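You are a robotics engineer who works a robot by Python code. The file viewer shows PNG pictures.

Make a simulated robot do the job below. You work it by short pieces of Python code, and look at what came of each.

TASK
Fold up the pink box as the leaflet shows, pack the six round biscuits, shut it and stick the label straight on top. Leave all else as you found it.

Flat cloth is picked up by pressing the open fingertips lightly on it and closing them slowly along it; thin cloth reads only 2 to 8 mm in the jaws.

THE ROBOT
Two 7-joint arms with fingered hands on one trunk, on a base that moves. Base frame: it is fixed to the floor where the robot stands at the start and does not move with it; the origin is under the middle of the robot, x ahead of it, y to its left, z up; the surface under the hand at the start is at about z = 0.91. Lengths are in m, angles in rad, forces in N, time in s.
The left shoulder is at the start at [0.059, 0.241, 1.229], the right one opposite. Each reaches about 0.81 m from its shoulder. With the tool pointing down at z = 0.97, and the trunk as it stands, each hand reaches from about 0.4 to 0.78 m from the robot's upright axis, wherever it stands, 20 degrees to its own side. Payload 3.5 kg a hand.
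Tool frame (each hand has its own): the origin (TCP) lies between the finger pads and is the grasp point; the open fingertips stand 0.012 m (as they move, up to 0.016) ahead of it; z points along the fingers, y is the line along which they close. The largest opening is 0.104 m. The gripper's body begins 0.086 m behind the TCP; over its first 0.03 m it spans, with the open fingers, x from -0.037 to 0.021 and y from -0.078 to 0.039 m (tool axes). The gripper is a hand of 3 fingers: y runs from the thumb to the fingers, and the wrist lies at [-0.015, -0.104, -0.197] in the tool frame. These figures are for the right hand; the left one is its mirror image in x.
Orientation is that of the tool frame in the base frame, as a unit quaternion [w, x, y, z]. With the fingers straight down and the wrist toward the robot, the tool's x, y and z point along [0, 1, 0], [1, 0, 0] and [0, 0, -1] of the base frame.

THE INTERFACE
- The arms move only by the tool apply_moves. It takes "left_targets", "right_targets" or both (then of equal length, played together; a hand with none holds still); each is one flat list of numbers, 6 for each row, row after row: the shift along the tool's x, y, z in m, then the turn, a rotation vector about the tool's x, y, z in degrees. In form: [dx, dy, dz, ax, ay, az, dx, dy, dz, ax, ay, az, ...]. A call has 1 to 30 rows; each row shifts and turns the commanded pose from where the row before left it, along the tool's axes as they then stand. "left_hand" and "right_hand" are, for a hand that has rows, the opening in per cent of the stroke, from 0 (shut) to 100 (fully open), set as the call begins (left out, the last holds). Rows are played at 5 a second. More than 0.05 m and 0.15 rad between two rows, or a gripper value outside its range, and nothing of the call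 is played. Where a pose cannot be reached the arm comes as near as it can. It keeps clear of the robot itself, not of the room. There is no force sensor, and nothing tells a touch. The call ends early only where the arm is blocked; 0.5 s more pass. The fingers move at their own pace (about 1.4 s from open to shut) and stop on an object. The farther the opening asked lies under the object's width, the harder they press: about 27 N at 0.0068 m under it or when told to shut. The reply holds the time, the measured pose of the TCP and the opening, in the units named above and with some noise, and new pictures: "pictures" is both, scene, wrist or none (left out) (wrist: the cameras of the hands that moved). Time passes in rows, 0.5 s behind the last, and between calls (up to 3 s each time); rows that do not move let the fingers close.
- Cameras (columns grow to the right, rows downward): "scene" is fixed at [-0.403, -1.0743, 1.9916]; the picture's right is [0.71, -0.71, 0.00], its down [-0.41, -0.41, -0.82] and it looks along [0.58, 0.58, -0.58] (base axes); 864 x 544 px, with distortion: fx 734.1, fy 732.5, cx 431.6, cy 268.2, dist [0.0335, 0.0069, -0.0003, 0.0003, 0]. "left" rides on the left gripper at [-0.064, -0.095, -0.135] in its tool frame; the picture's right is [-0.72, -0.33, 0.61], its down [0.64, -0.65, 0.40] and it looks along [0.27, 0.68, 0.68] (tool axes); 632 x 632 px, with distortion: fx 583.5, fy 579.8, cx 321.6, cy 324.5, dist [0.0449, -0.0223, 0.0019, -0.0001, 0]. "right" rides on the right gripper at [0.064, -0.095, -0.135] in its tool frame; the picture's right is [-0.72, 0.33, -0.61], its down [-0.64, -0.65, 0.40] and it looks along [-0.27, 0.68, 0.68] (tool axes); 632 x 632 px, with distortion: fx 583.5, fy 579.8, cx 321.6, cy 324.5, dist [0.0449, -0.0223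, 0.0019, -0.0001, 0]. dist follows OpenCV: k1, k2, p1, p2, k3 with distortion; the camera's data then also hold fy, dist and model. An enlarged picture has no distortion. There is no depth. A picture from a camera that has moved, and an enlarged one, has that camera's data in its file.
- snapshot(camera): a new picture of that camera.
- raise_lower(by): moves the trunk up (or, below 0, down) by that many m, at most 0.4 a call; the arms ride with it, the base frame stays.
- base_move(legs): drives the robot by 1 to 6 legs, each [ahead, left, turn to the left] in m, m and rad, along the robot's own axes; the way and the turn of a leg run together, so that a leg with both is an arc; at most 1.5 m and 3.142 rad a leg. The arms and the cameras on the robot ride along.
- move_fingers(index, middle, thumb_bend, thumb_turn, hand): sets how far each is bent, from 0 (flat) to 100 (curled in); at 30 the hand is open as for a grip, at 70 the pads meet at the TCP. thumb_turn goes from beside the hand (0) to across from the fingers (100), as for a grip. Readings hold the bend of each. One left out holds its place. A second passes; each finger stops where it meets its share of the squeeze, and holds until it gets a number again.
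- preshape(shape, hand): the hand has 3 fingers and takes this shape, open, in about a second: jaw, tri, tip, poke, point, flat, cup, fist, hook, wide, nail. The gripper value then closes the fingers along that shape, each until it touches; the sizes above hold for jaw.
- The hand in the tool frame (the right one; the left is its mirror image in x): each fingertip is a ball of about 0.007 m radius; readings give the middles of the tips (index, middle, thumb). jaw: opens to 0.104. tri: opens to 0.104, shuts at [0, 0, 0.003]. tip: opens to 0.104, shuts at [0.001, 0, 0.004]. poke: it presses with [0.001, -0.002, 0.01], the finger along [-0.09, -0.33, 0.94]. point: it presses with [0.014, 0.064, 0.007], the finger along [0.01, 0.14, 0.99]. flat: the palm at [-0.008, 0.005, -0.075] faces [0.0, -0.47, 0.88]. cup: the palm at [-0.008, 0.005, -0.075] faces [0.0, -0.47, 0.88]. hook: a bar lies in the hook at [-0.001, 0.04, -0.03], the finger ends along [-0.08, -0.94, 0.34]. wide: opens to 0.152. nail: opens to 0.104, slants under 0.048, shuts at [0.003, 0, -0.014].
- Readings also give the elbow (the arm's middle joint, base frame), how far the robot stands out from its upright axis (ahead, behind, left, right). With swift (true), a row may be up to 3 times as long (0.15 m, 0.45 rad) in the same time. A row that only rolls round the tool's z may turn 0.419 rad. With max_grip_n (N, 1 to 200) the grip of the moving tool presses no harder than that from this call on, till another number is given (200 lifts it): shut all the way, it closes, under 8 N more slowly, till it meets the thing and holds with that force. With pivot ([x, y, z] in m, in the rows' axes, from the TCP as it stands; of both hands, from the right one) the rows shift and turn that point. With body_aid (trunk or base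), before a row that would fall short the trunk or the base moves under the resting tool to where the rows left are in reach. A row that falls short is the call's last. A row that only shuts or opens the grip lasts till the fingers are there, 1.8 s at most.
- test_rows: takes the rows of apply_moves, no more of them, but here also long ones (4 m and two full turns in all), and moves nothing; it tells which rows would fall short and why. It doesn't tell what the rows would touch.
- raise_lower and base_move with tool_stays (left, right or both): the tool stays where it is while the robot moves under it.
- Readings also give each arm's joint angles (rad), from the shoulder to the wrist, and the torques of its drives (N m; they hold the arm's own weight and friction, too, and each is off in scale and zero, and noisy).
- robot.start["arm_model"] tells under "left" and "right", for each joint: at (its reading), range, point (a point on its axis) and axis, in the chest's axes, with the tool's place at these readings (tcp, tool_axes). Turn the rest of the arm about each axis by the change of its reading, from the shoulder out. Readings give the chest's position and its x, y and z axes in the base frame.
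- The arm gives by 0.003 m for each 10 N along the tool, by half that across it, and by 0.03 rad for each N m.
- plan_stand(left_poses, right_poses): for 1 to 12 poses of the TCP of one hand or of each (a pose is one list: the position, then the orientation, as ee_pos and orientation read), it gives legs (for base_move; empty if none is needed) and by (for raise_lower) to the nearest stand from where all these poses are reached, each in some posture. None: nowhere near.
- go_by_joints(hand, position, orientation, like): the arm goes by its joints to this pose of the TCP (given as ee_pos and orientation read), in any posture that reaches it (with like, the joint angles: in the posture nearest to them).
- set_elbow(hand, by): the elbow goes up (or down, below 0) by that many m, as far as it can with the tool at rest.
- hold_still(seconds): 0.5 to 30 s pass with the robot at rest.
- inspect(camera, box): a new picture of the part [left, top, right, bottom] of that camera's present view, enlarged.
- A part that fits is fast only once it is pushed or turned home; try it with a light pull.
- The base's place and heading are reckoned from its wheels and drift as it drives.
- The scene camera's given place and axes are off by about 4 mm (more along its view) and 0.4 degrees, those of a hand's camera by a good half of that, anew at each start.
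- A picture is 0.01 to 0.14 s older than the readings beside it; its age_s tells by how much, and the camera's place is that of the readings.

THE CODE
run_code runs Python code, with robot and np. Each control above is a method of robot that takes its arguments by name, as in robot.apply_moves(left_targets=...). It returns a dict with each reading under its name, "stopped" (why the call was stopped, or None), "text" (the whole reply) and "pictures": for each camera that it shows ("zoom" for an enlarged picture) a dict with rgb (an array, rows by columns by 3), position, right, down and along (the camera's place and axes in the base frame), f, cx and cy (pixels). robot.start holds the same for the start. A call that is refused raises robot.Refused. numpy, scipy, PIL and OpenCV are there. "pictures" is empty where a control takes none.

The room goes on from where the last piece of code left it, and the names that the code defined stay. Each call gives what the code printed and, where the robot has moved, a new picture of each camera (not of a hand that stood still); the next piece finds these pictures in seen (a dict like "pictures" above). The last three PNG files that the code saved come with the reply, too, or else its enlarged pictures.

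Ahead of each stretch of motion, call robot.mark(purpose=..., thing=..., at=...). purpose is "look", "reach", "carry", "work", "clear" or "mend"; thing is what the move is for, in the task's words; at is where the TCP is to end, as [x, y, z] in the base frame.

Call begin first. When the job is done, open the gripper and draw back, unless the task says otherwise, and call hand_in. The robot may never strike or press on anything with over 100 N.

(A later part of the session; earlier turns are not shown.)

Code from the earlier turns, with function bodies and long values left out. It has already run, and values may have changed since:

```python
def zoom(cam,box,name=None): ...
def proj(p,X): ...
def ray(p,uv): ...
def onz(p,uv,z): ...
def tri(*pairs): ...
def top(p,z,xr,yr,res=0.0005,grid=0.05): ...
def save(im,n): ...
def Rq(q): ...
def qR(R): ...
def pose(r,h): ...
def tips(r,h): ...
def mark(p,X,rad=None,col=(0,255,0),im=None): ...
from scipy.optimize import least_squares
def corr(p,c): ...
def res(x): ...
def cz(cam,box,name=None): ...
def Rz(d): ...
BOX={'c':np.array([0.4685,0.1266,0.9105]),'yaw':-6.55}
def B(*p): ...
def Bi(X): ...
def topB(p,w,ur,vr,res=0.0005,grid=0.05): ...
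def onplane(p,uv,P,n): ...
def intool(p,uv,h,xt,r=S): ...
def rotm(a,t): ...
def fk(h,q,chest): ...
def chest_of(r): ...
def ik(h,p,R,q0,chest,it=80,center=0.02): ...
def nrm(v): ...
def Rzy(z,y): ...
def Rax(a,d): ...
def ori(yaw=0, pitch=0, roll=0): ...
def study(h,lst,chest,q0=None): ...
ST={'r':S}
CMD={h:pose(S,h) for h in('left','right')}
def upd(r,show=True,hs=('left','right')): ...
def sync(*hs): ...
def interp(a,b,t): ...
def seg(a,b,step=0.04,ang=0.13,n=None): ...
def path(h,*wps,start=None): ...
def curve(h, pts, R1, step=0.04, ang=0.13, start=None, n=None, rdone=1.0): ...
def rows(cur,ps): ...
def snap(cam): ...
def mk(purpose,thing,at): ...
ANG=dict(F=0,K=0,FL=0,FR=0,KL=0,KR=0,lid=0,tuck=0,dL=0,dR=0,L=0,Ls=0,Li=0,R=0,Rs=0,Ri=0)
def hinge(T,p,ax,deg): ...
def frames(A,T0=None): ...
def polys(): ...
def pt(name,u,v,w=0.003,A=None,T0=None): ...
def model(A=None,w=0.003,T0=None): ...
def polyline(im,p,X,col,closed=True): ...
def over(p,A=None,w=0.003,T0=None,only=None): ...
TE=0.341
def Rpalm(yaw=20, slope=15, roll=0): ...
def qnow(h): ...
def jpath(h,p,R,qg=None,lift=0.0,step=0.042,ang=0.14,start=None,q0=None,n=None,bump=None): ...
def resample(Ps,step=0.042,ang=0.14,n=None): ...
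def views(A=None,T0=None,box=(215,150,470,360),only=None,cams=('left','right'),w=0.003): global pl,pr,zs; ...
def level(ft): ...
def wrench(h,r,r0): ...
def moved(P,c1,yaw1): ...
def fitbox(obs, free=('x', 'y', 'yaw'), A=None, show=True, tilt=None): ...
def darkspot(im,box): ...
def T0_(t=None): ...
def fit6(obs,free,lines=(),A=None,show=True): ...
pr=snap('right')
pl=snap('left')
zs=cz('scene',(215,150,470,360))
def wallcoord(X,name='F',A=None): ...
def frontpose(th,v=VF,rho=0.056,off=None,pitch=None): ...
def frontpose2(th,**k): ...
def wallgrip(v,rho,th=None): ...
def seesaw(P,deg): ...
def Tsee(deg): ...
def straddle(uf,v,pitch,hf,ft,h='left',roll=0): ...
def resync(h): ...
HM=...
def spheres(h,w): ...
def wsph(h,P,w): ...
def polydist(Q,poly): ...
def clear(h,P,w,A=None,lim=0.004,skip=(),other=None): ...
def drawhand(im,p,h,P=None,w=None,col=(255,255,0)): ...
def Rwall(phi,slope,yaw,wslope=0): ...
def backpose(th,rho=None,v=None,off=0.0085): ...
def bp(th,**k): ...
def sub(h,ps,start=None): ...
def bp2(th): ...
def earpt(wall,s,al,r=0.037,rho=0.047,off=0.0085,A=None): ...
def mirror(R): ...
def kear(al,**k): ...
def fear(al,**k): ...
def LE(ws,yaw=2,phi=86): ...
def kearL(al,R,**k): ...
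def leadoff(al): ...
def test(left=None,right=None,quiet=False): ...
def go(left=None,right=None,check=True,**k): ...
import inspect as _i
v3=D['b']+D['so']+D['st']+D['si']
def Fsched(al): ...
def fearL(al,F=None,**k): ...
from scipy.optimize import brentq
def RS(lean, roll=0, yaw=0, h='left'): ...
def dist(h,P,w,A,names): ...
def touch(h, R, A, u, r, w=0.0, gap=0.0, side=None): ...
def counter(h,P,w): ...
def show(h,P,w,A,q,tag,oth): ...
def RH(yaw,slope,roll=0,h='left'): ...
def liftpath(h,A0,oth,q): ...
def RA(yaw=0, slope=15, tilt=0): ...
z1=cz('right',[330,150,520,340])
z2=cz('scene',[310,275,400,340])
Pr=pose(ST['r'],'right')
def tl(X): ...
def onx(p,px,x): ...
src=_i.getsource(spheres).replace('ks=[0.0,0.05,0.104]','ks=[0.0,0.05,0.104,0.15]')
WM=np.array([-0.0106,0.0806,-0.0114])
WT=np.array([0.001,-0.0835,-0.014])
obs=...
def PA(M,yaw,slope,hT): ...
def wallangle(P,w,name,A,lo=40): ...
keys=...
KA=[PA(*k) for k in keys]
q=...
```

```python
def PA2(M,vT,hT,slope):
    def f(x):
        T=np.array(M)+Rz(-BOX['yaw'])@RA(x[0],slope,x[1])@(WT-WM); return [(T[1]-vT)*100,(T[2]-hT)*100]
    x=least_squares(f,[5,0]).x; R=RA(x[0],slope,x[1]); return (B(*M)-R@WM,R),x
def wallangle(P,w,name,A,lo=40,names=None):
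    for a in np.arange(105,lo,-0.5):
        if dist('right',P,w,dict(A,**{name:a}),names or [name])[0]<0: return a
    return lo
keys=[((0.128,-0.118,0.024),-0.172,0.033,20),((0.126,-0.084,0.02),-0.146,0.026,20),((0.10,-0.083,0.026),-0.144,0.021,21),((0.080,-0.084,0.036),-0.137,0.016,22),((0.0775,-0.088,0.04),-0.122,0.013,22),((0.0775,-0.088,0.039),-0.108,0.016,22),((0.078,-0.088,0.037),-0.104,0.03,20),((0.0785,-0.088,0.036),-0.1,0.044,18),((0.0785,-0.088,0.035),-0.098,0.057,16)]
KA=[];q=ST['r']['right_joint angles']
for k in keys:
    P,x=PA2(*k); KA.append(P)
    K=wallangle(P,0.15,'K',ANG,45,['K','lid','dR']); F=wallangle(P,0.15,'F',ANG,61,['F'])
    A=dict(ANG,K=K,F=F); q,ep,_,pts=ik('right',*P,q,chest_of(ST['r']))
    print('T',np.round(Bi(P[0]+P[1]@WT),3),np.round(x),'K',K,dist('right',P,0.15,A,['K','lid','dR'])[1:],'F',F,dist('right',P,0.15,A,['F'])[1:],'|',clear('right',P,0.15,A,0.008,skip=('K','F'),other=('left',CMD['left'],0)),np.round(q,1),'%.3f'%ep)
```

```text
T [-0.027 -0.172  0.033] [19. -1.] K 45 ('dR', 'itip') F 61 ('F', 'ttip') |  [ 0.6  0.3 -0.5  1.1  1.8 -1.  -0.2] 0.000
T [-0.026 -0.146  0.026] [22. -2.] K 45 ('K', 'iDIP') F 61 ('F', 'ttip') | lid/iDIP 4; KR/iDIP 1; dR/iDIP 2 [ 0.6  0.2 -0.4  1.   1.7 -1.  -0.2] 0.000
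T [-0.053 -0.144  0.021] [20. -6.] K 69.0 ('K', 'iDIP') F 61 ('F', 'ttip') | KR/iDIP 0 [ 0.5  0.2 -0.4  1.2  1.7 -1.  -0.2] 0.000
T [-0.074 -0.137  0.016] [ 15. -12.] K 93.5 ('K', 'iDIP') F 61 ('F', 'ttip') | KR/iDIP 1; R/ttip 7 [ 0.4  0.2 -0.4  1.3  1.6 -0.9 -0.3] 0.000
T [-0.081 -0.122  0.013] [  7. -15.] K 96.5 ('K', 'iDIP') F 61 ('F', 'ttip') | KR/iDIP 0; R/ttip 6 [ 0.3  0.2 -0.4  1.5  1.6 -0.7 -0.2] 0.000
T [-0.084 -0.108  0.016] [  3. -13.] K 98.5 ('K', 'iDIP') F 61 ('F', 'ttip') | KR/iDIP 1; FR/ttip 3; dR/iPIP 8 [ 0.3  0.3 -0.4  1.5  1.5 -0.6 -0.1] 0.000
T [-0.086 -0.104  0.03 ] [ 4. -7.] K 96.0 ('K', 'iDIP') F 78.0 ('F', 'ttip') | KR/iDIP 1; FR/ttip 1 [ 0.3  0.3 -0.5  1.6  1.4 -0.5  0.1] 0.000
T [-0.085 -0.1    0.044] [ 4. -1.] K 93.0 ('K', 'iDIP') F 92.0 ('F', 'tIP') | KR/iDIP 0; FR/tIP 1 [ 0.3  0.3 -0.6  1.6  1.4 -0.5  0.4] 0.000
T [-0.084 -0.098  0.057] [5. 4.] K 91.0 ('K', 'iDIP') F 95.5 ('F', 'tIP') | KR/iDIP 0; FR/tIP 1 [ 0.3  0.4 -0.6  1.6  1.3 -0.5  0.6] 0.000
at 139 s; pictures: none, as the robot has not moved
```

```python
keys=[((0.128,-0.118,0.022),-0.172,0.03,20),((0.126,-0.087,0.018),-0.148,0.024,20),((0.102,-0.086,0.021),-0.146,0.02,20),((0.083,-0.088,0.023),-0.138,0.015,20),((0.079,-0.092,0.023),-0.123,0.012,20),((0.078,-0.093,0.023),-0.109,0.012,20),
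      ((0.0785,-0.093,0.027),-0.106,0.026,18),((0.079,-0.092,0.032),-0.103,0.041,16),((0.079,-0.091,0.036),-0.1015,0.056,14)]
KA=[];q=ST['r']['right_joint angles']
for k in keys:
    P,x=PA2(*k); KA.append(P)
    K=wallangle(P,0.15,'K',ANG,45,['K','lid','dR']); F=wallangle(P,0.15,'F',ANG,61,['F'])
    A=dict(ANG,K=K,F=F); q,ep,_,pts=ik('right',*P,q,chest_of(ST['r']))
    print('T',np.round(Bi(P[0]+P[1]@WT),3),np.round(x),'K',K,dist('right',P,0.15,A,['K','lid','dR'])[1:],'F',F,dist('right',P,0.15,A,['F'])[1:],'|',clear('right',P,0.15,A,0.008,skip=('K','F'),other=('left',CMD['left'],0)),np.round(q,1),'%.3f'%ep)
    if K>80: print('   left hand:',clear('left',CMD['left'],0,A,0.02,skip=('base',)))
```

```text
T [-0.027 -0.172  0.03 ] [19. -1.] K 45 ('K', 'itip') F 61 ('F', 'ttip') |  [ 0.6  0.3 -0.5  1.1  1.8 -1.  -0.2] 0.000
T [-0.027 -0.148  0.024] [22. -2.] K 45 ('K', 'iDIP') F 61 ('F', 'ttip') | lid/iDIP 7; KR/iDIP 4; dR/iDIP 5 [ 0.6  0.2 -0.4  1.   1.7 -1.  -0.2] 0.000
T [-0.051 -0.146  0.02 ] [20. -5.] K 62.5 ('K', 'iDIP') F 61 ('F', 'ttip') | KR/iDIP 0 [ 0.5  0.2 -0.4  1.1  1.7 -1.  -0.2] 0.000
T [-0.074 -0.138  0.015] [16. -7.] K 86.0 ('K', 'iDIP') F 61 ('F', 'ttip') | KR/iDIP 0; R/ttip 5; Ri/flange 5 [ 0.4  0.2 -0.4  1.3  1.6 -0.9 -0.2] 0.000
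   left hand: table/itip -0
T [-0.082 -0.123  0.012] [ 9. -8.] K 93.0 ('K', 'iDIP') F 61 ('F', 'ttip') | KR/iDIP 0; R/ttip 4; Ri/flange 2 [ 0.3  0.2 -0.4  1.4  1.6 -0.7 -0.1] 0.000
   left hand: lid/wrist -2; tuck/wrist -2; dL/wrist 0; table/itip -0
T [-0.085 -0.109  0.012] [ 3. -8.] K 95.5 ('K', 'iDIP') F 61 ('F', 'ttip') | KR/iDIP 0; FR/ttip 5; R/ttip 5; Ri/flange 2 [ 0.3  0.2 -0.4  1.5  1.5 -0.6 -0. ] 0.000
   left hand: lid/wrist -10; tuck/wrist -12; dL/wrist -8; table/itip -0
T [-0.086 -0.106  0.026] [ 3. -5.] K 92.5 ('K', 'iDIP') F 66.5 ('F', 'ttip') | KR/iDIP 0; FR/ttip 1 [ 0.3  0.3 -0.5  1.5  1.5 -0.6  0.1] 0.000
   left hand: lid/wrist 0; tuck/wrist -0; dL/wrist 2; table/itip -0
T [-0.085 -0.103  0.041] [ 4. -1.] K 90.5 ('K', 'iDIP') F 84.0 ('F', 'ttip') | KR/iDIP 0; FR/ttip 1 [ 0.3  0.3 -0.5  1.6  1.4 -0.5  0.3] 0.000
   left hand: lid/wrist 7; tuck/wrist 7; dL/wrist 9; table/itip -0
T [-0.084 -0.101  0.056] [4. 3.] K 89.5 ('K', 'iDIP') F 89.5 ('F', 'ttip') | KR/iDIP 0; FR/ttip 1 [ 0.3  0.3 -0.6  1.6  1.4 -0.5  0.4] 0.000
   left hand: lid/wrist 11; tuck/wrist 11; dL/wrist 12; table/itip -0
at 139 s; pictures: none, as the robot has not moved
```

```python
keys[3]=((0.083,-0.088,0.023),-0.138,0.015,22); keys[4]=((0.080,-0.092,0.023),-0.120,0.0125,23); keys[5]=((0.0795,-0.093,0.023),-0.109,0.0125,23)
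KA=[PA2(*k)[0] for k in keys]
mk('work','pink box: back wall upright',KA[4][0])
r=go(None,path('right',(*KA[0],0.02),(*KA[1],0.02),(*KA[2],0.014),(*KA[3],0.012),(*KA[4],0.012)),rh=100)
print(np.round(Bi(tips(r,'right')),4),r['right_bend'])
ANG.update(K=90,lid=2,KL=80)
views(ANG)
```

```text
right p [0.3678 0.0377 0.9274] dev mm [ 1.2 -0.2  0.3] deg [-0.2 -0.1 -0.5] w 0.1521 q [ 0.48  0.48 -0.83  1.5   1.83 -0.36 -0.06] tq [10.33, 1.56, 1.57, 4.92, 0.09, -0.41, -0.13]
[[ 0.0816 -0.0895  0.0398]
 [ 0.084  -0.0937  0.024 ]
 [-0.0812 -0.1209  0.0121]] [13.0, 16.0, 0.0, 100.0]
at 141 s; pictures: scene, right, a.png, b.png
```

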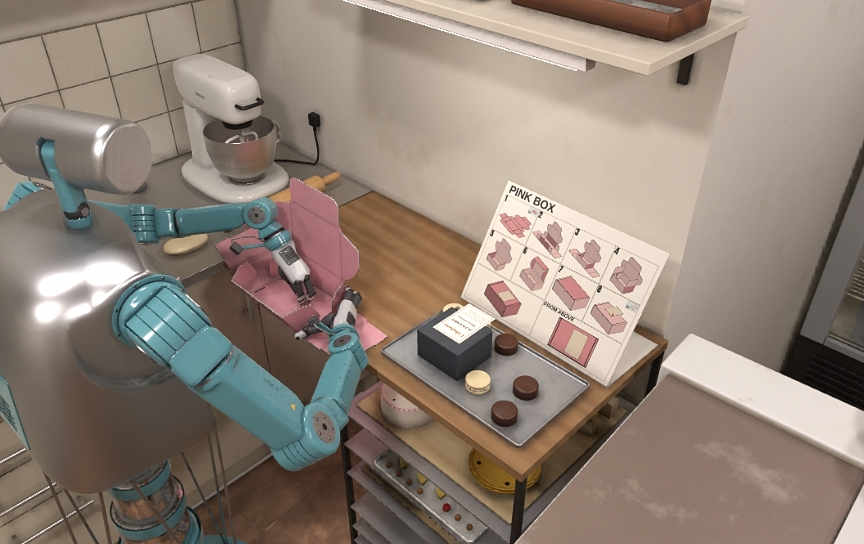

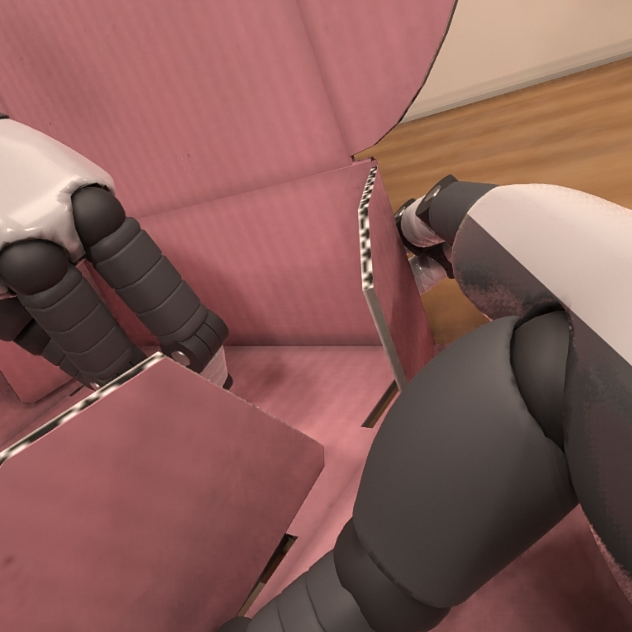

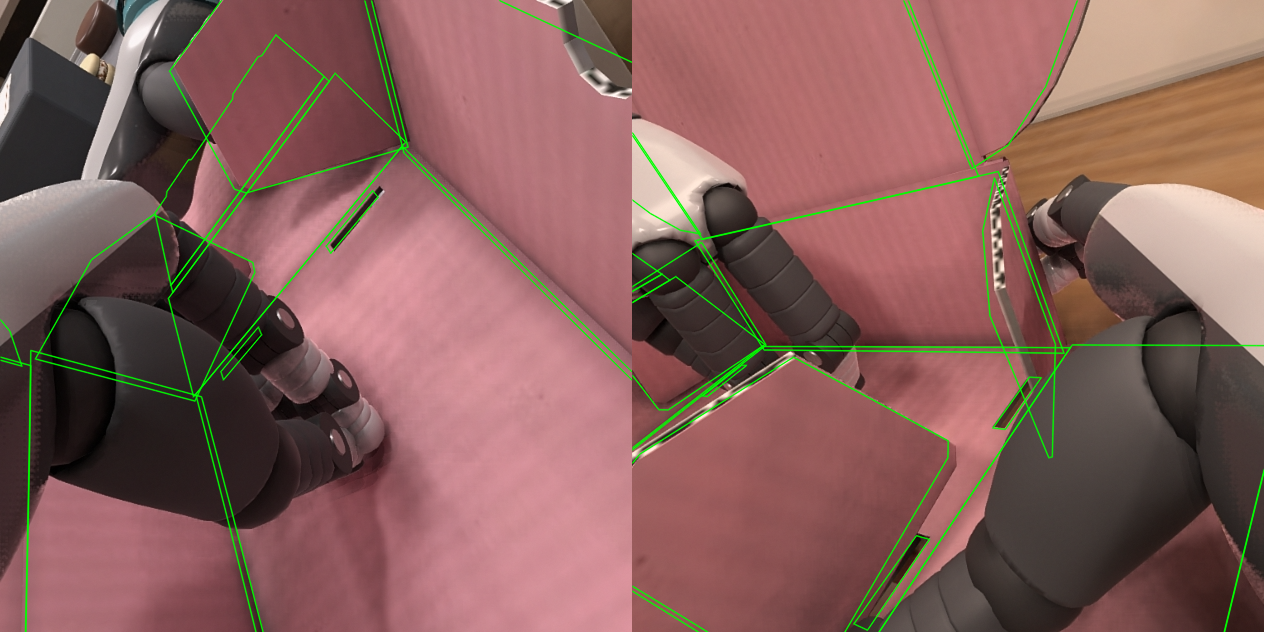

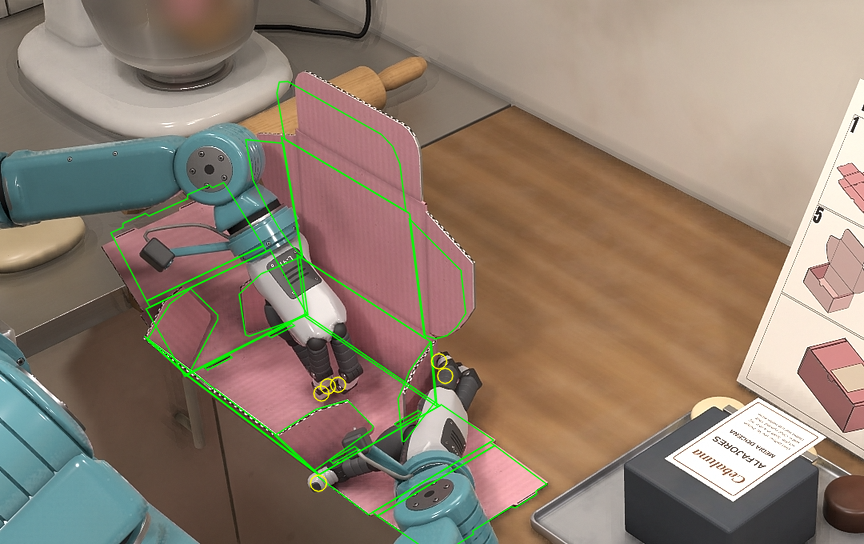

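```python
obs=[(pr,'K',(.1415,-.1,.003),(373,159)),(pr,'KR',(.123,-.164,.003),(363,288)),(zs,'dR',(.247,-.1555,.003),(472,266)),(zs,'Li',(-.063,v3,.003),(103,250)),(pr,'KL',(.0755,.164,.003),(33,399)),
     (pr,'base',(.0225,-.0965,.003),(368,427)),(pl,'base',(-.05,-.0965,.003),(381,190)),(pl,'base',(-.0225,-.0965,.003),(332,249)),(zs,'Ri',(.063,-v3,.003),(546,485))]
ANG.update(fit6(obs,['x','y','yaw','K','lid','KR','L','KL']))
z1=cz('right',[0,280,180,460]); z2=cz('scene',[215,210,320,300])
save(over(z1,ANG),'c.png'); save(over(z2,ANG),'d.png')
```

```text
c [0.3695 0.1303 0.9097] yaw -1.08 {'pit': 0.0, 'rol': 0.0} {'K': 84.6, 'lid': 4.2, 'KR': 65.0, 'L': 29.6, 'KL': 91.1} res mm [2.  0.4 0.8 0.1 0.6 1.1 1.7 1.  0.9]
at 141 s; pictures: c.png, d.png
```

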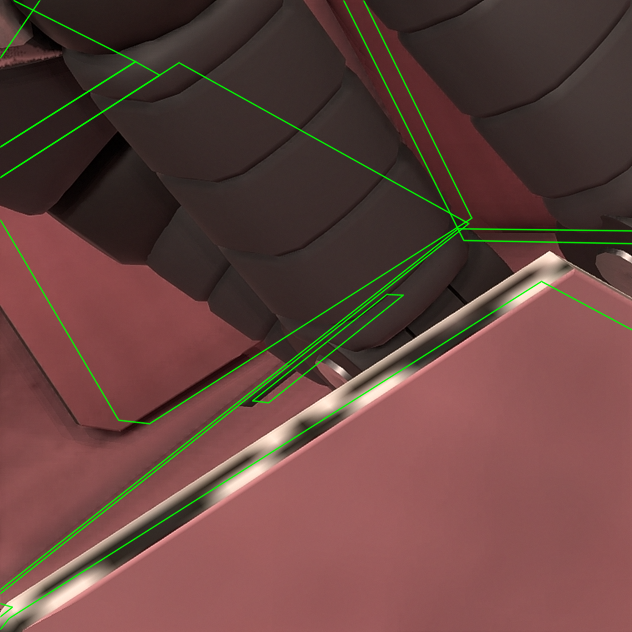

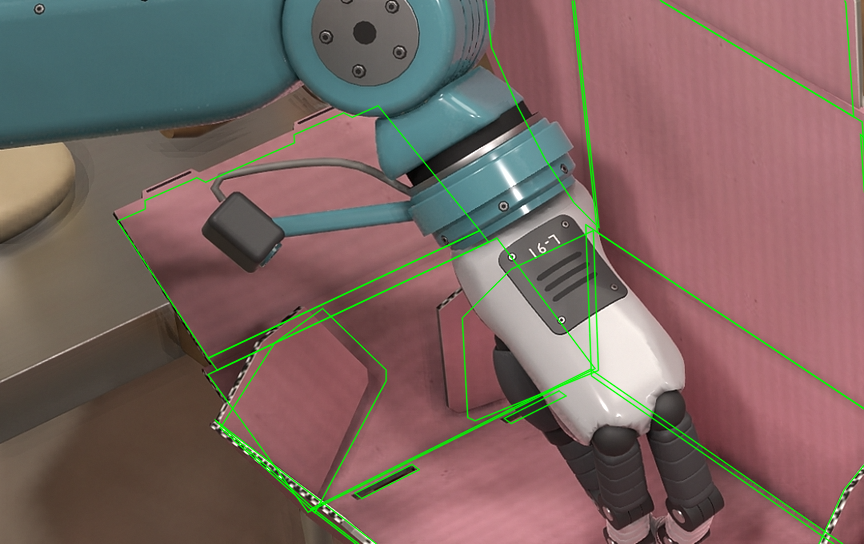

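```python
ANG['KL']=76
keys2=[((0.078,-0.092,0.023),-0.113,0.0125,23),((0.078,-0.092,0.023),-0.106,0.0135,23),((0.078,-0.092,0.027),-0.104,0.026,19),((0.079,-0.091,0.032),-0.103,0.041,16),((0.0795,-0.09,0.036),-0.102,0.056,14)]
KB=[PA2(*k)[0] for k in keys2]
for P in KB: print(np.round(Bi(P[0]+P[1]@WT),4),wallangle(P,0.15,'F',ANG,61,['F']))
mk('work','pink box: front wall upright',KB[-1][0])
r=go(None,path('right',*[(*P,0.008) for P in KB]),rh=100)
print(np.round(Bi(tips(r,'right')),4),r['right_bend'])
ANG.update(F=85,K=86,L=25)
views(ANG)
```

```text
[-0.0848 -0.113   0.0125] 61
[-0.0857 -0.106   0.0135] 61
[-0.0861 -0.104   0.026 ] 74.5
[-0.0848 -0.103   0.041 ] 84.0
[-0.0834 -0.102   0.056 ] 89.5
right p [0.3647 0.0491 0.9564] dev mm [-1.8  1.2 -0.8] deg [ 0.  -0.3 -0. ] w 0.152 q [ 0.63  0.6  -1.11  1.61  1.8  -0.11  0.4 ] tq [13.08, -0.43, 3.8, 4.62, 0.24, 0.21, 0.05]
[[ 0.0805 -0.0869  0.0538]
 [ 0.0804 -0.09    0.0354]
 [-0.0859 -0.1035  0.0553]] [15.0, 16.0, 0.0, 100.0]
at 143 s; pictures: scene, right, a.png, b.png
```

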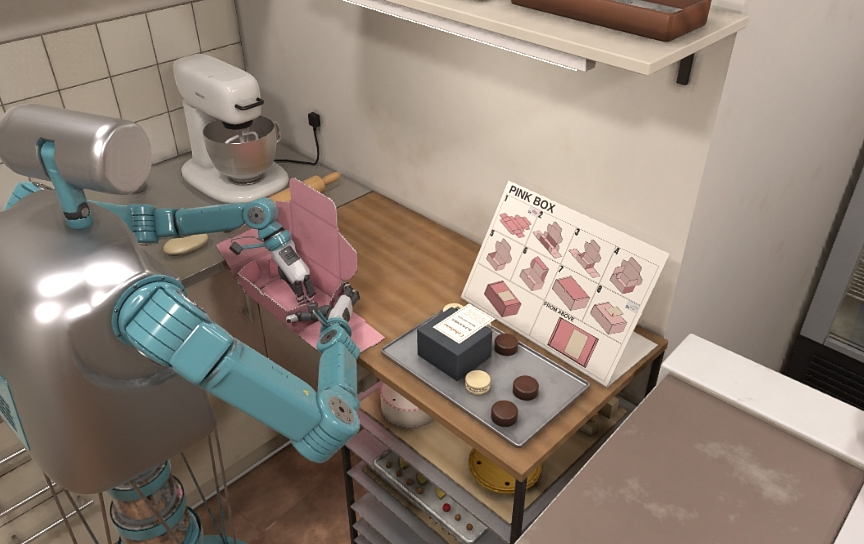

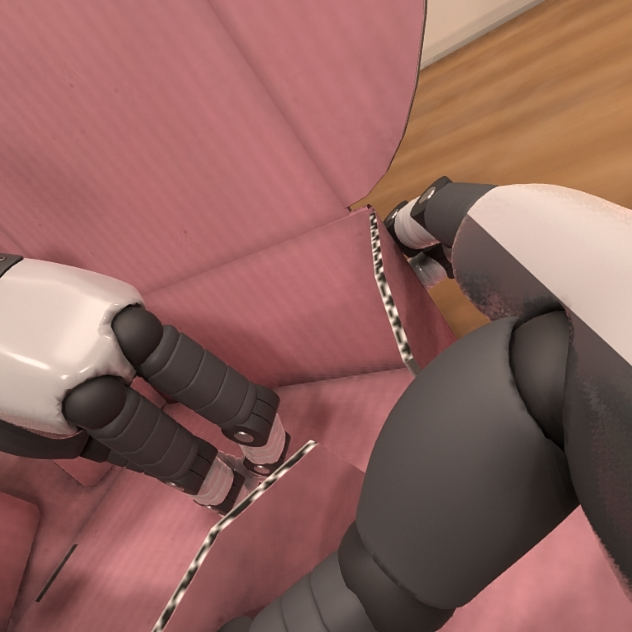

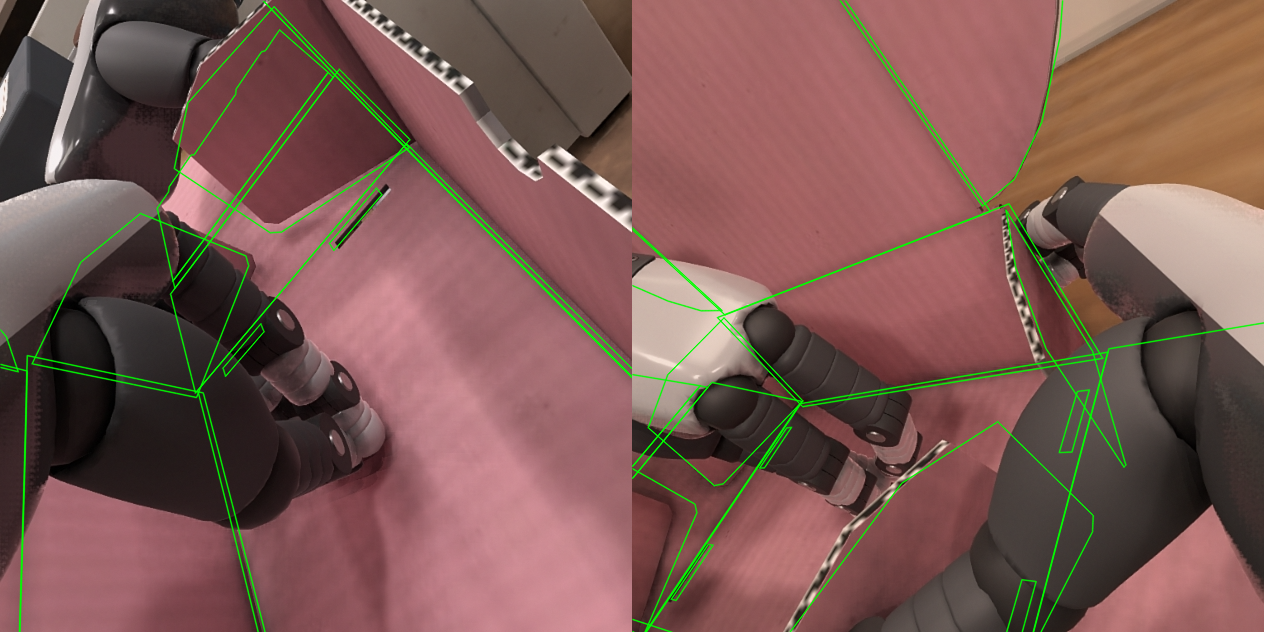

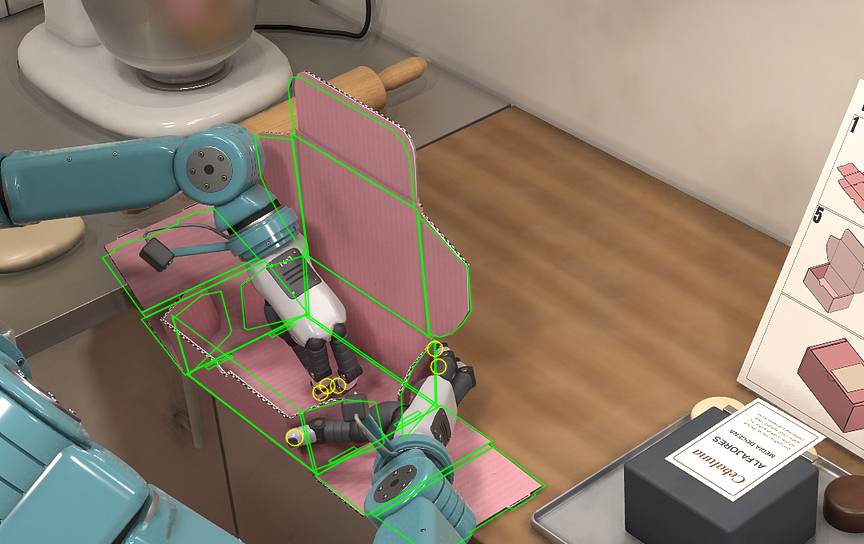

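```python
obs=[(pr,'K',(.1415,-.1,.003),(369,206)),(zs,'dR',(.247,-.1555,.003),(469,265)),(zs,'Li',(-.063,v3,.003),(104,252)),(pr,'KL',(.0755,.164,.003),(83,486)),(pr,'FL',(-.0755,.164,.003),(38,507)),
     (pr,'base',(-.0225,.0965,.003),(75,545)),(pr,'base',(-.05,.0965,.003),(38,601)),(pl,'base',(-.05,-.0965,.003),(388,186)),(pl,'base',(-.0225,-.0965,.003),(337,247)),(zs,'Ri',(.063,-v3,.003),(545,486)),
     (pl,'FR',(-.0755,-.164,.003),(266,222)),(pl,'FR',(-.123,-.164,.003),(174,139)),(pr,'FR',(-.123,-.164,0.0015),(314,442)),(zs,'F',(-.1415,.1,.0015),(161,318)),(zs,'F',(-.1415,-.1,.0015),(290,415))]
ANG.update(fit6(obs,['x','y','yaw','K','lid','L','KL','FL','F','FR']))
print(np.round(Bi(tips(ST['r'],'right')),4),wallangle(pose(ST['r'],'right'),0.15,'F',ANG,61,['F']))
z2=cz('scene',[275,295,335,345]); save(drawhand(over(z2,ANG),z2,'right',w=0.15),'d.png'); save(z2['rgb'],'c.png')
```

```text
c [0.3684 0.132  0.9097] yaw -1.65 {'pit': 0.0, 'rol': 0.0} {'K': 86.0, 'lid': 1.4, 'L': 27.5, 'KL': 79.5, 'FL': 63.4, 'F': 78.2, 'FR': 72.5} res mm [1.3 0.4 1.6 0.2 0.9 0.5 0.8 1.6 0.7 3.4 1.3 1.6 2.9 1.2 2.7]
[[ 0.0825 -0.0878  0.0538]
 [ 0.0824 -0.0909  0.0354]
 [-0.0838 -0.106   0.0553]] 86.0
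at 143 s; pictures: d.png, c.png
```

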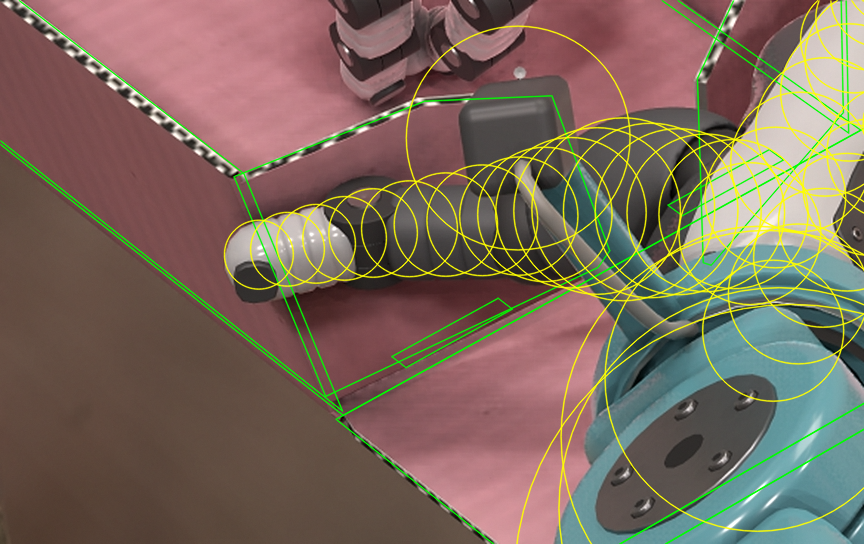

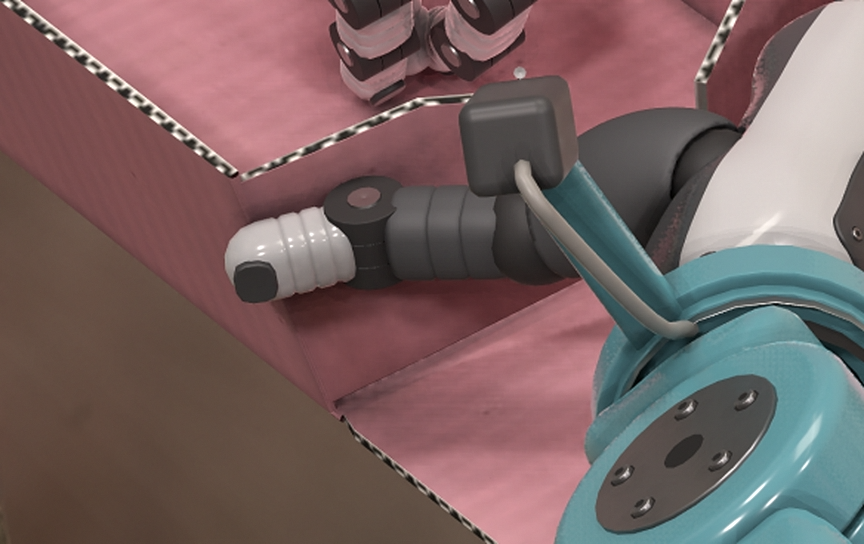

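```python
P=CMD['left']
up=[(P[0]+[0,0,d],P[1]) for d in (0.0015,0.0025,0.0035,0.0045,0.006,0.009)]
mk('clear','pink box: let go of the base',up[-1][0])
r=go(up,None,lh=0)
views(ANG)
```

```text
left p [0.3721 0.1114 0.929 ] dev mm [-2.   0.3 -1.2] deg [ 0.2 -0.  -0. ] w 0.0002 q [ 0.91  0.48 -0.96  1.53  1.3  -1.18 -0.89] tq [13.38, 1.01, 5.06, 3.8, 0.39, 0.4, 0.1]
at 145 s; pictures: scene, left, a.png, b.png
```

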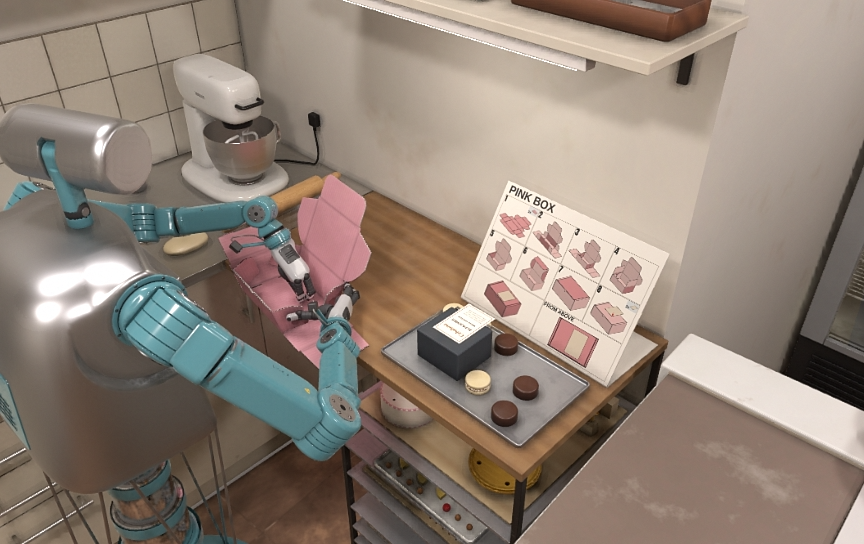

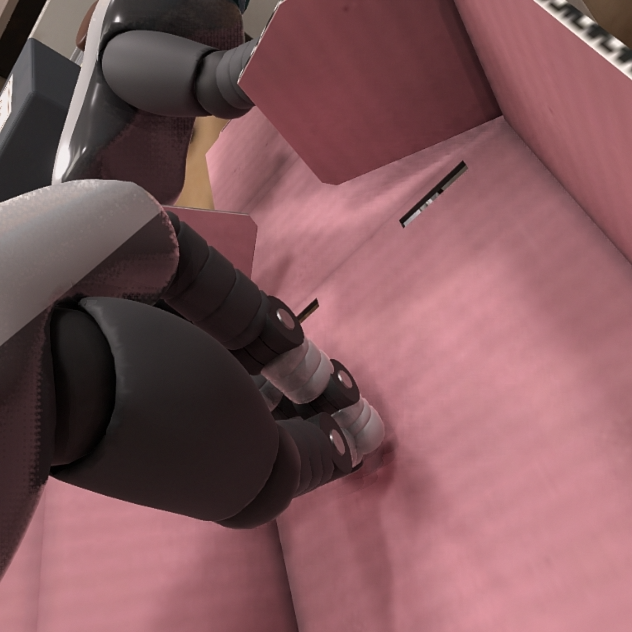

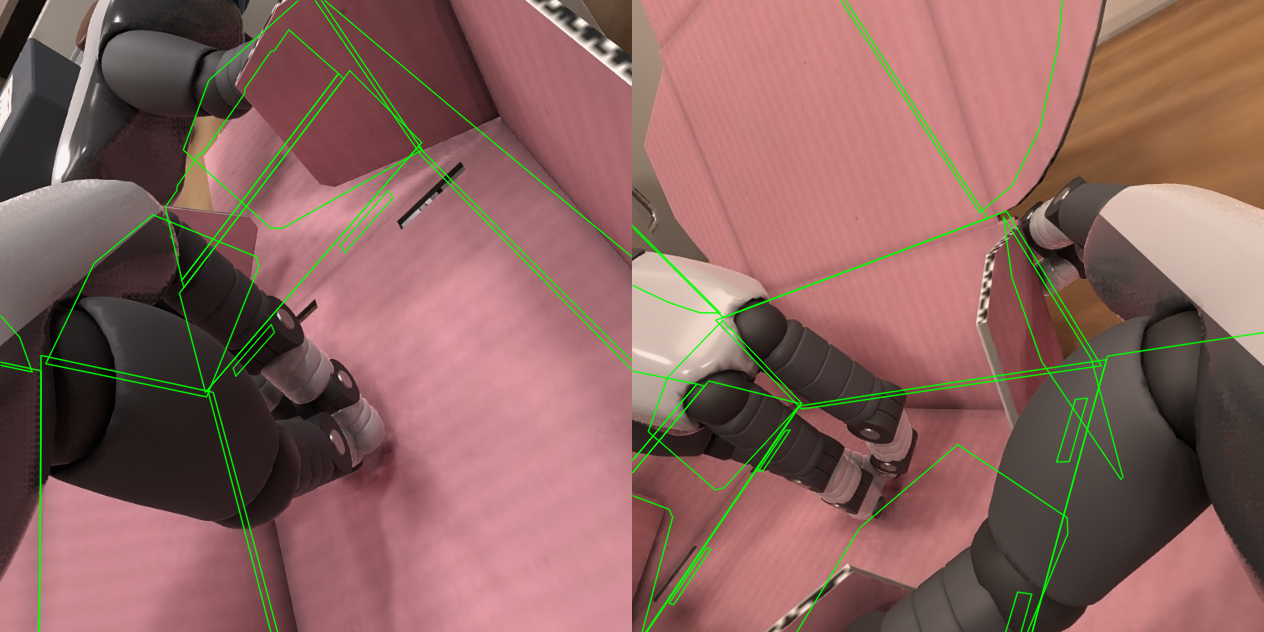

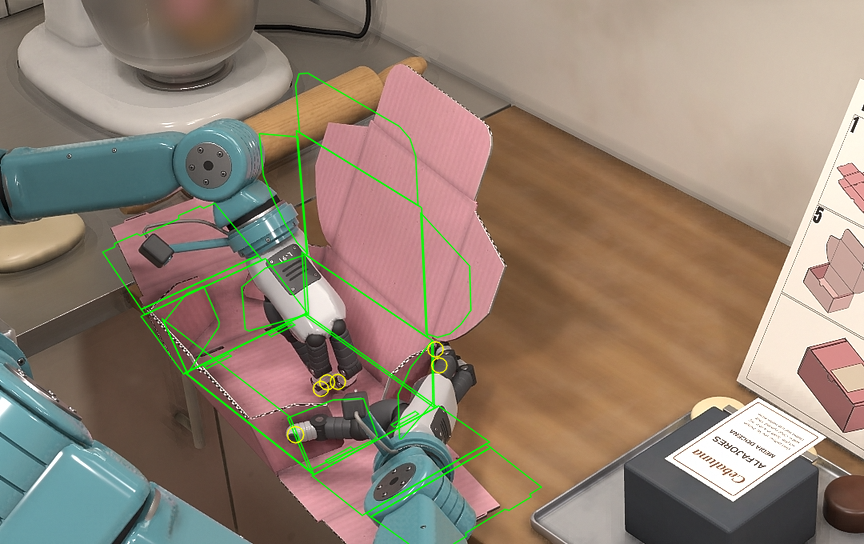

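```python
ANG.update(F=62,K=62,L=42,KL=72,FL=68,FR=70)
obs=[(pl,'base',(-.05,-.0965,.003),(464,163)),(pl,'base',(-.0225,-.0965,.003),(402,225)),(pl,'base',(.0225,-.0965,.003),(318,301)),(pr,'base',(-.0225,.0965,.003),(63,547)),
     (zs,'Ri',(.063,-v3,.003),(499,508)),(zs,'dR',(.247,-.1555,.003),(503,265)),(zs,'dL',(.247,.1555,.003),(328,123)),(zs,'Li',(-.063,v3,.003),(112,227)),
     (pl,'FR',(-.0755,-.164,.003),(322,183)),(pl,'FR',(-.123,-.164,.003),(239,84)),(zs,'F',(-.1415,-.1,.0015),(248,417)),(zs,'F',(-.1415,.1,.0015),(150,314)),(pr,'KR',(.123,-.164,.003),(346,322)),(pr,'K',(.1415,-.1,.003),(381,219))]
ANG.update(fit6(obs,['x','y','yaw','K','lid','L','F','FR','KR']))
views(ANG)
print(np.round(Bi(tips(ST['r'],'right')),4),np.round(Bi(tips(ST['r'],'left')),4))
```

```text
c [0.357  0.1438 0.9097] yaw -8.74 {'pit': 0.0, 'rol': 0.0} {'K': 64.0, 'lid': 2.0, 'L': 35.7, 'F': 77.0, 'FR': 67.8, 'KR': 65.2} res mm [1.7 0.9 0.9 0.7 1.2 2.5 1.2 1.1 0.7 0.8 1.5 4.3 0.9 2. ]
[[ 0.1064 -0.0868  0.0529]
 [ 0.1074 -0.0893  0.0357]
 [-0.0547 -0.1226  0.0556]] [[ 0.0149 -0.0315  0.0163]
 [ 0.0323 -0.032   0.0166]
 [ 0.0232 -0.0286  0.0183]]
at 145 s; pictures: a.png, b.png
```

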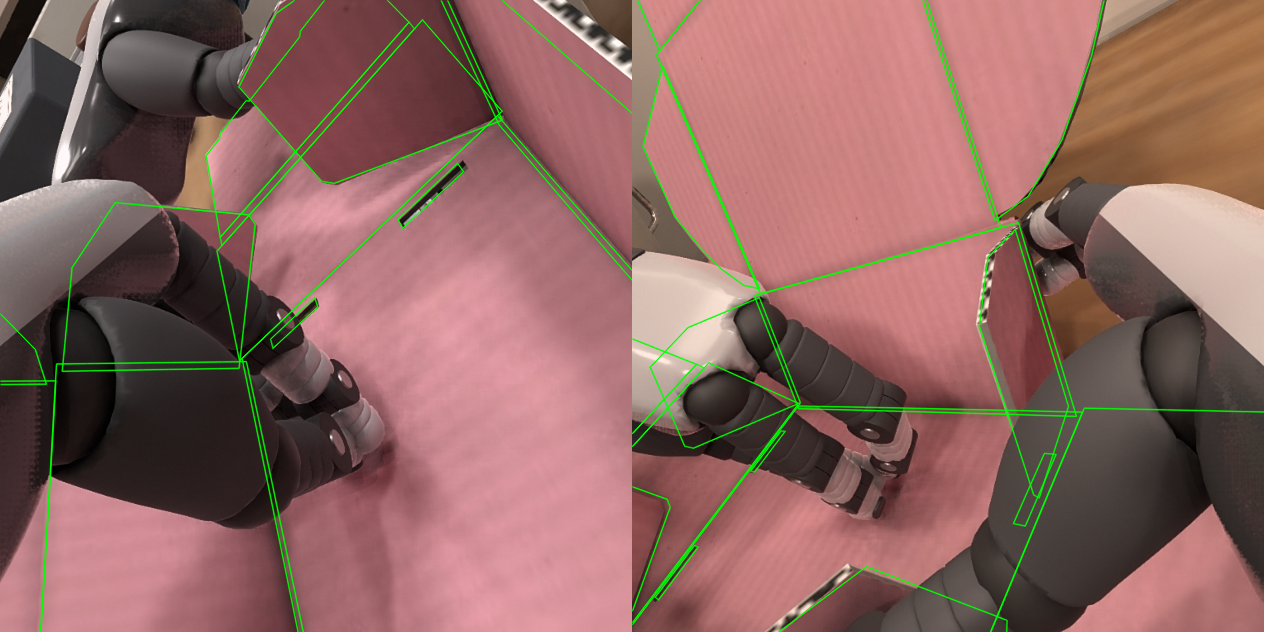

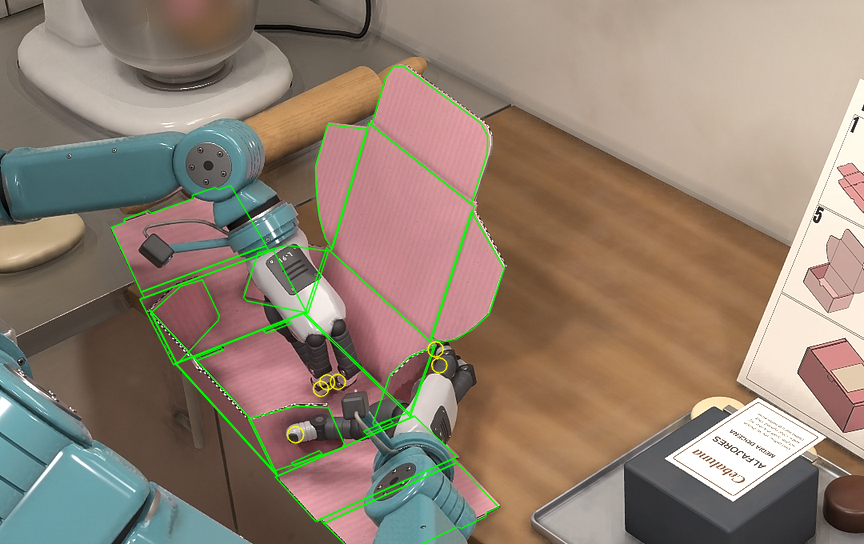

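```python
def pushsim(Pb,dvec,G=(0.045,-0.005),rho=0.11,n=40):
    c=BOX['c'].copy(); y=BOX['yaw']; out=[]
    for i in range(n):
        R=Rz(y); r_=(R@np.r_[np.array(Pb)-G,0])[:2]; v=np.array(dvec)/n
        den=rho**2+r_@r_
        vg=np.array([(rho**2+r_[0]**2)*v[0]+r_[0]*r_[1]*v[1], r_[0]*r_[1]*v[0]+(rho**2+r_[1]**2)*v[1]])/den
        om=(r_[0]*vg[1]-r_[1]*vg[0])/rho**2
        g=c+R@np.r_[G,0]+np.r_[vg,0]; y+=np.degrees(om); c=g-Rz(y)@np.r_[G,0]; out.append((c.copy(),y))
    return out
for rho in (0.09,0.11,0.14):
    c1,y1=pushsim((0.072,-0.04),(0.04,-0.006),rho=rho)[-1]
    print(rho,np.round(c1,4),round(y1,1),'edge u at v=-0.1: %.3f'%((TE-c1[0]-0.1*np.sin(np.radians(y1)))/np.cos(np.radians(y1))))
sim=pushsim((0.072,-0.04),(0.04,-0.006))
RL=CMD['left'][1]; mt=np.array(ST['r']['left_fingertips'][1])
Pc=B(0.0625,-0.04,0.0145)
LP=[(B(0.048,-0.036,0.0155)-RL@mt,RL),(Pc-RL@mt,RL)]+[(Pc+np.array([0.04,-0.006,0])*k/4-RL@mt,RL) for k in (1,2,3,4)]
print([clear('left',P,0,ANG,0.006) for P in LP[:2]])
D0,x=PA2((0.112,-0.088,0.042),-0.112,0.093,14); print(x,np.round(Bi(D0[0]+D0[1]@WT),3),clear('right',D0,0.15,ANG,0.012,other=('left',LP[1],0)))
half=interp(CMD['right'],D0,0.5); print(clear('right',half,0.15,ANG,0.008))
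RP=[half,D0]+[moved(D0,*sim[k*10-1]) for k in (1,2,3,4)]
print(test(sub('left',LP),None,True)[:60],test(None,sub('right',RP),True)[:60])
```

```text
0.09 [0.3908 0.1287 0.9097] -1.1 edge u at v=-0.1: -0.048
0.11 [0.3924 0.1313 0.9097] -3.2 edge u at v=-0.1: -0.046
0.14 [0.3939 0.1336 0.9097] -5.1 edge u at v=-0.1: -0.044
['base/itip 3', 'base/itip 2; K/mtip 3; table/itip 5']
[12.5041 14.3513] [-0.043 -0.112  0.093] K/iDIP 5; lid/iDIP 8; KR/iDIP 7; FR/ttip 9; dR/iPIP -1
K/iDIP 3; lid/itip 6; KR/iDIP 4; FR/ttip -4; dR/iDIP 2
every row is in reach
left fingertips at the last pose, as n every row is in reach
right fingertips at the last pose, as
at 145 s; pictures: scene
```

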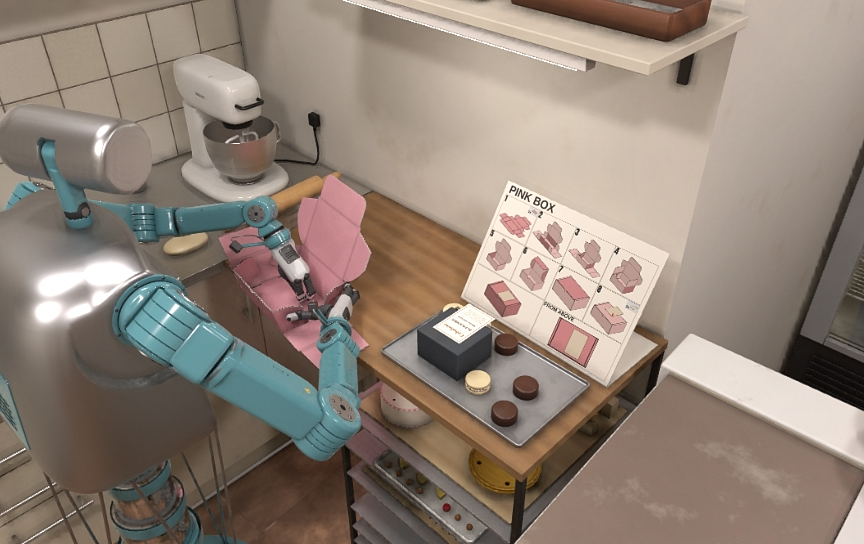

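```python
Pc=B(0.0675,-0.04,0.0185)
LP=[(B(0.047,-0.036,0.0185)-RL@mt,RL),(Pc-RL@mt,RL)]+[(Pc+np.array([0.04,-0.006,0])*k/4-RL@mt,RL) for k in (1,2,3,4)]
Da,_=PA2((0.110,-0.089,0.034),-0.128,0.075,14); D0,x=PA2((0.110,-0.088,0.034),-0.122,0.092,14)
for P in (Da,D0): print(np.round(Bi(P[0]+P[1]@WT),3),clear('right',P,0.15,ANG,0.012,other=('left',LP[1],0)))
RP=[Da,D0]+[moved(D0,*sim[k*10-1]) for k in (1,2,3,4)]
c1,y1=sim[-1]
# the left hand then draws back to the middle of the base
Lb=(c1+Rz(y1)@np.array([0.0,-0.02,0.021]),RL)
LP+=seg(LP[-1],Lb,0.03)
mk('mend','pink box: push it back onto the table',LP[5][0])
r=go(LP,RP,lh=0,rh=100); r_airL=r
BOX['c']=c1.copy(); BOX['yaw']=y1
views(ANG)
```

```text
[-0.044 -0.128  0.075] K/iDIP 7; lid/iDIP 11; KR/iDIP 8; FR/ttip 4; dR/iPIP 7
[-0.04  -0.122  0.092] K/iDIP 8; lid/iDIP 11; KR/iDIP 8; FR/ttip 10; dR/iPIP 5
left p [0.3908 0.1114 0.93  ] dev mm [-0.5  0.1 -0.7] deg [ 0.2 -0.1 -0. ] w 0.0002 q [ 0.93  0.44 -0.95  1.44  1.32 -1.19 -0.95] tq [14.0, -0.27, 4.83, 3.6, 0.4, 0.34, 0.02]
right p [0.421  0.0405 0.9729] dev mm [ 0.1  2.4 -0.8] deg [-0.4 -0.  -0.3] w 0.1518 q [ 0.86  0.51 -1.11  1.32  1.95 -0.48  0.52] tq [15.45, 1.72, 3.44, 3.03, 0.22, 0.23, -0.07]
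at 147 s; pictures: scene, right, left, a.png, b.png
```

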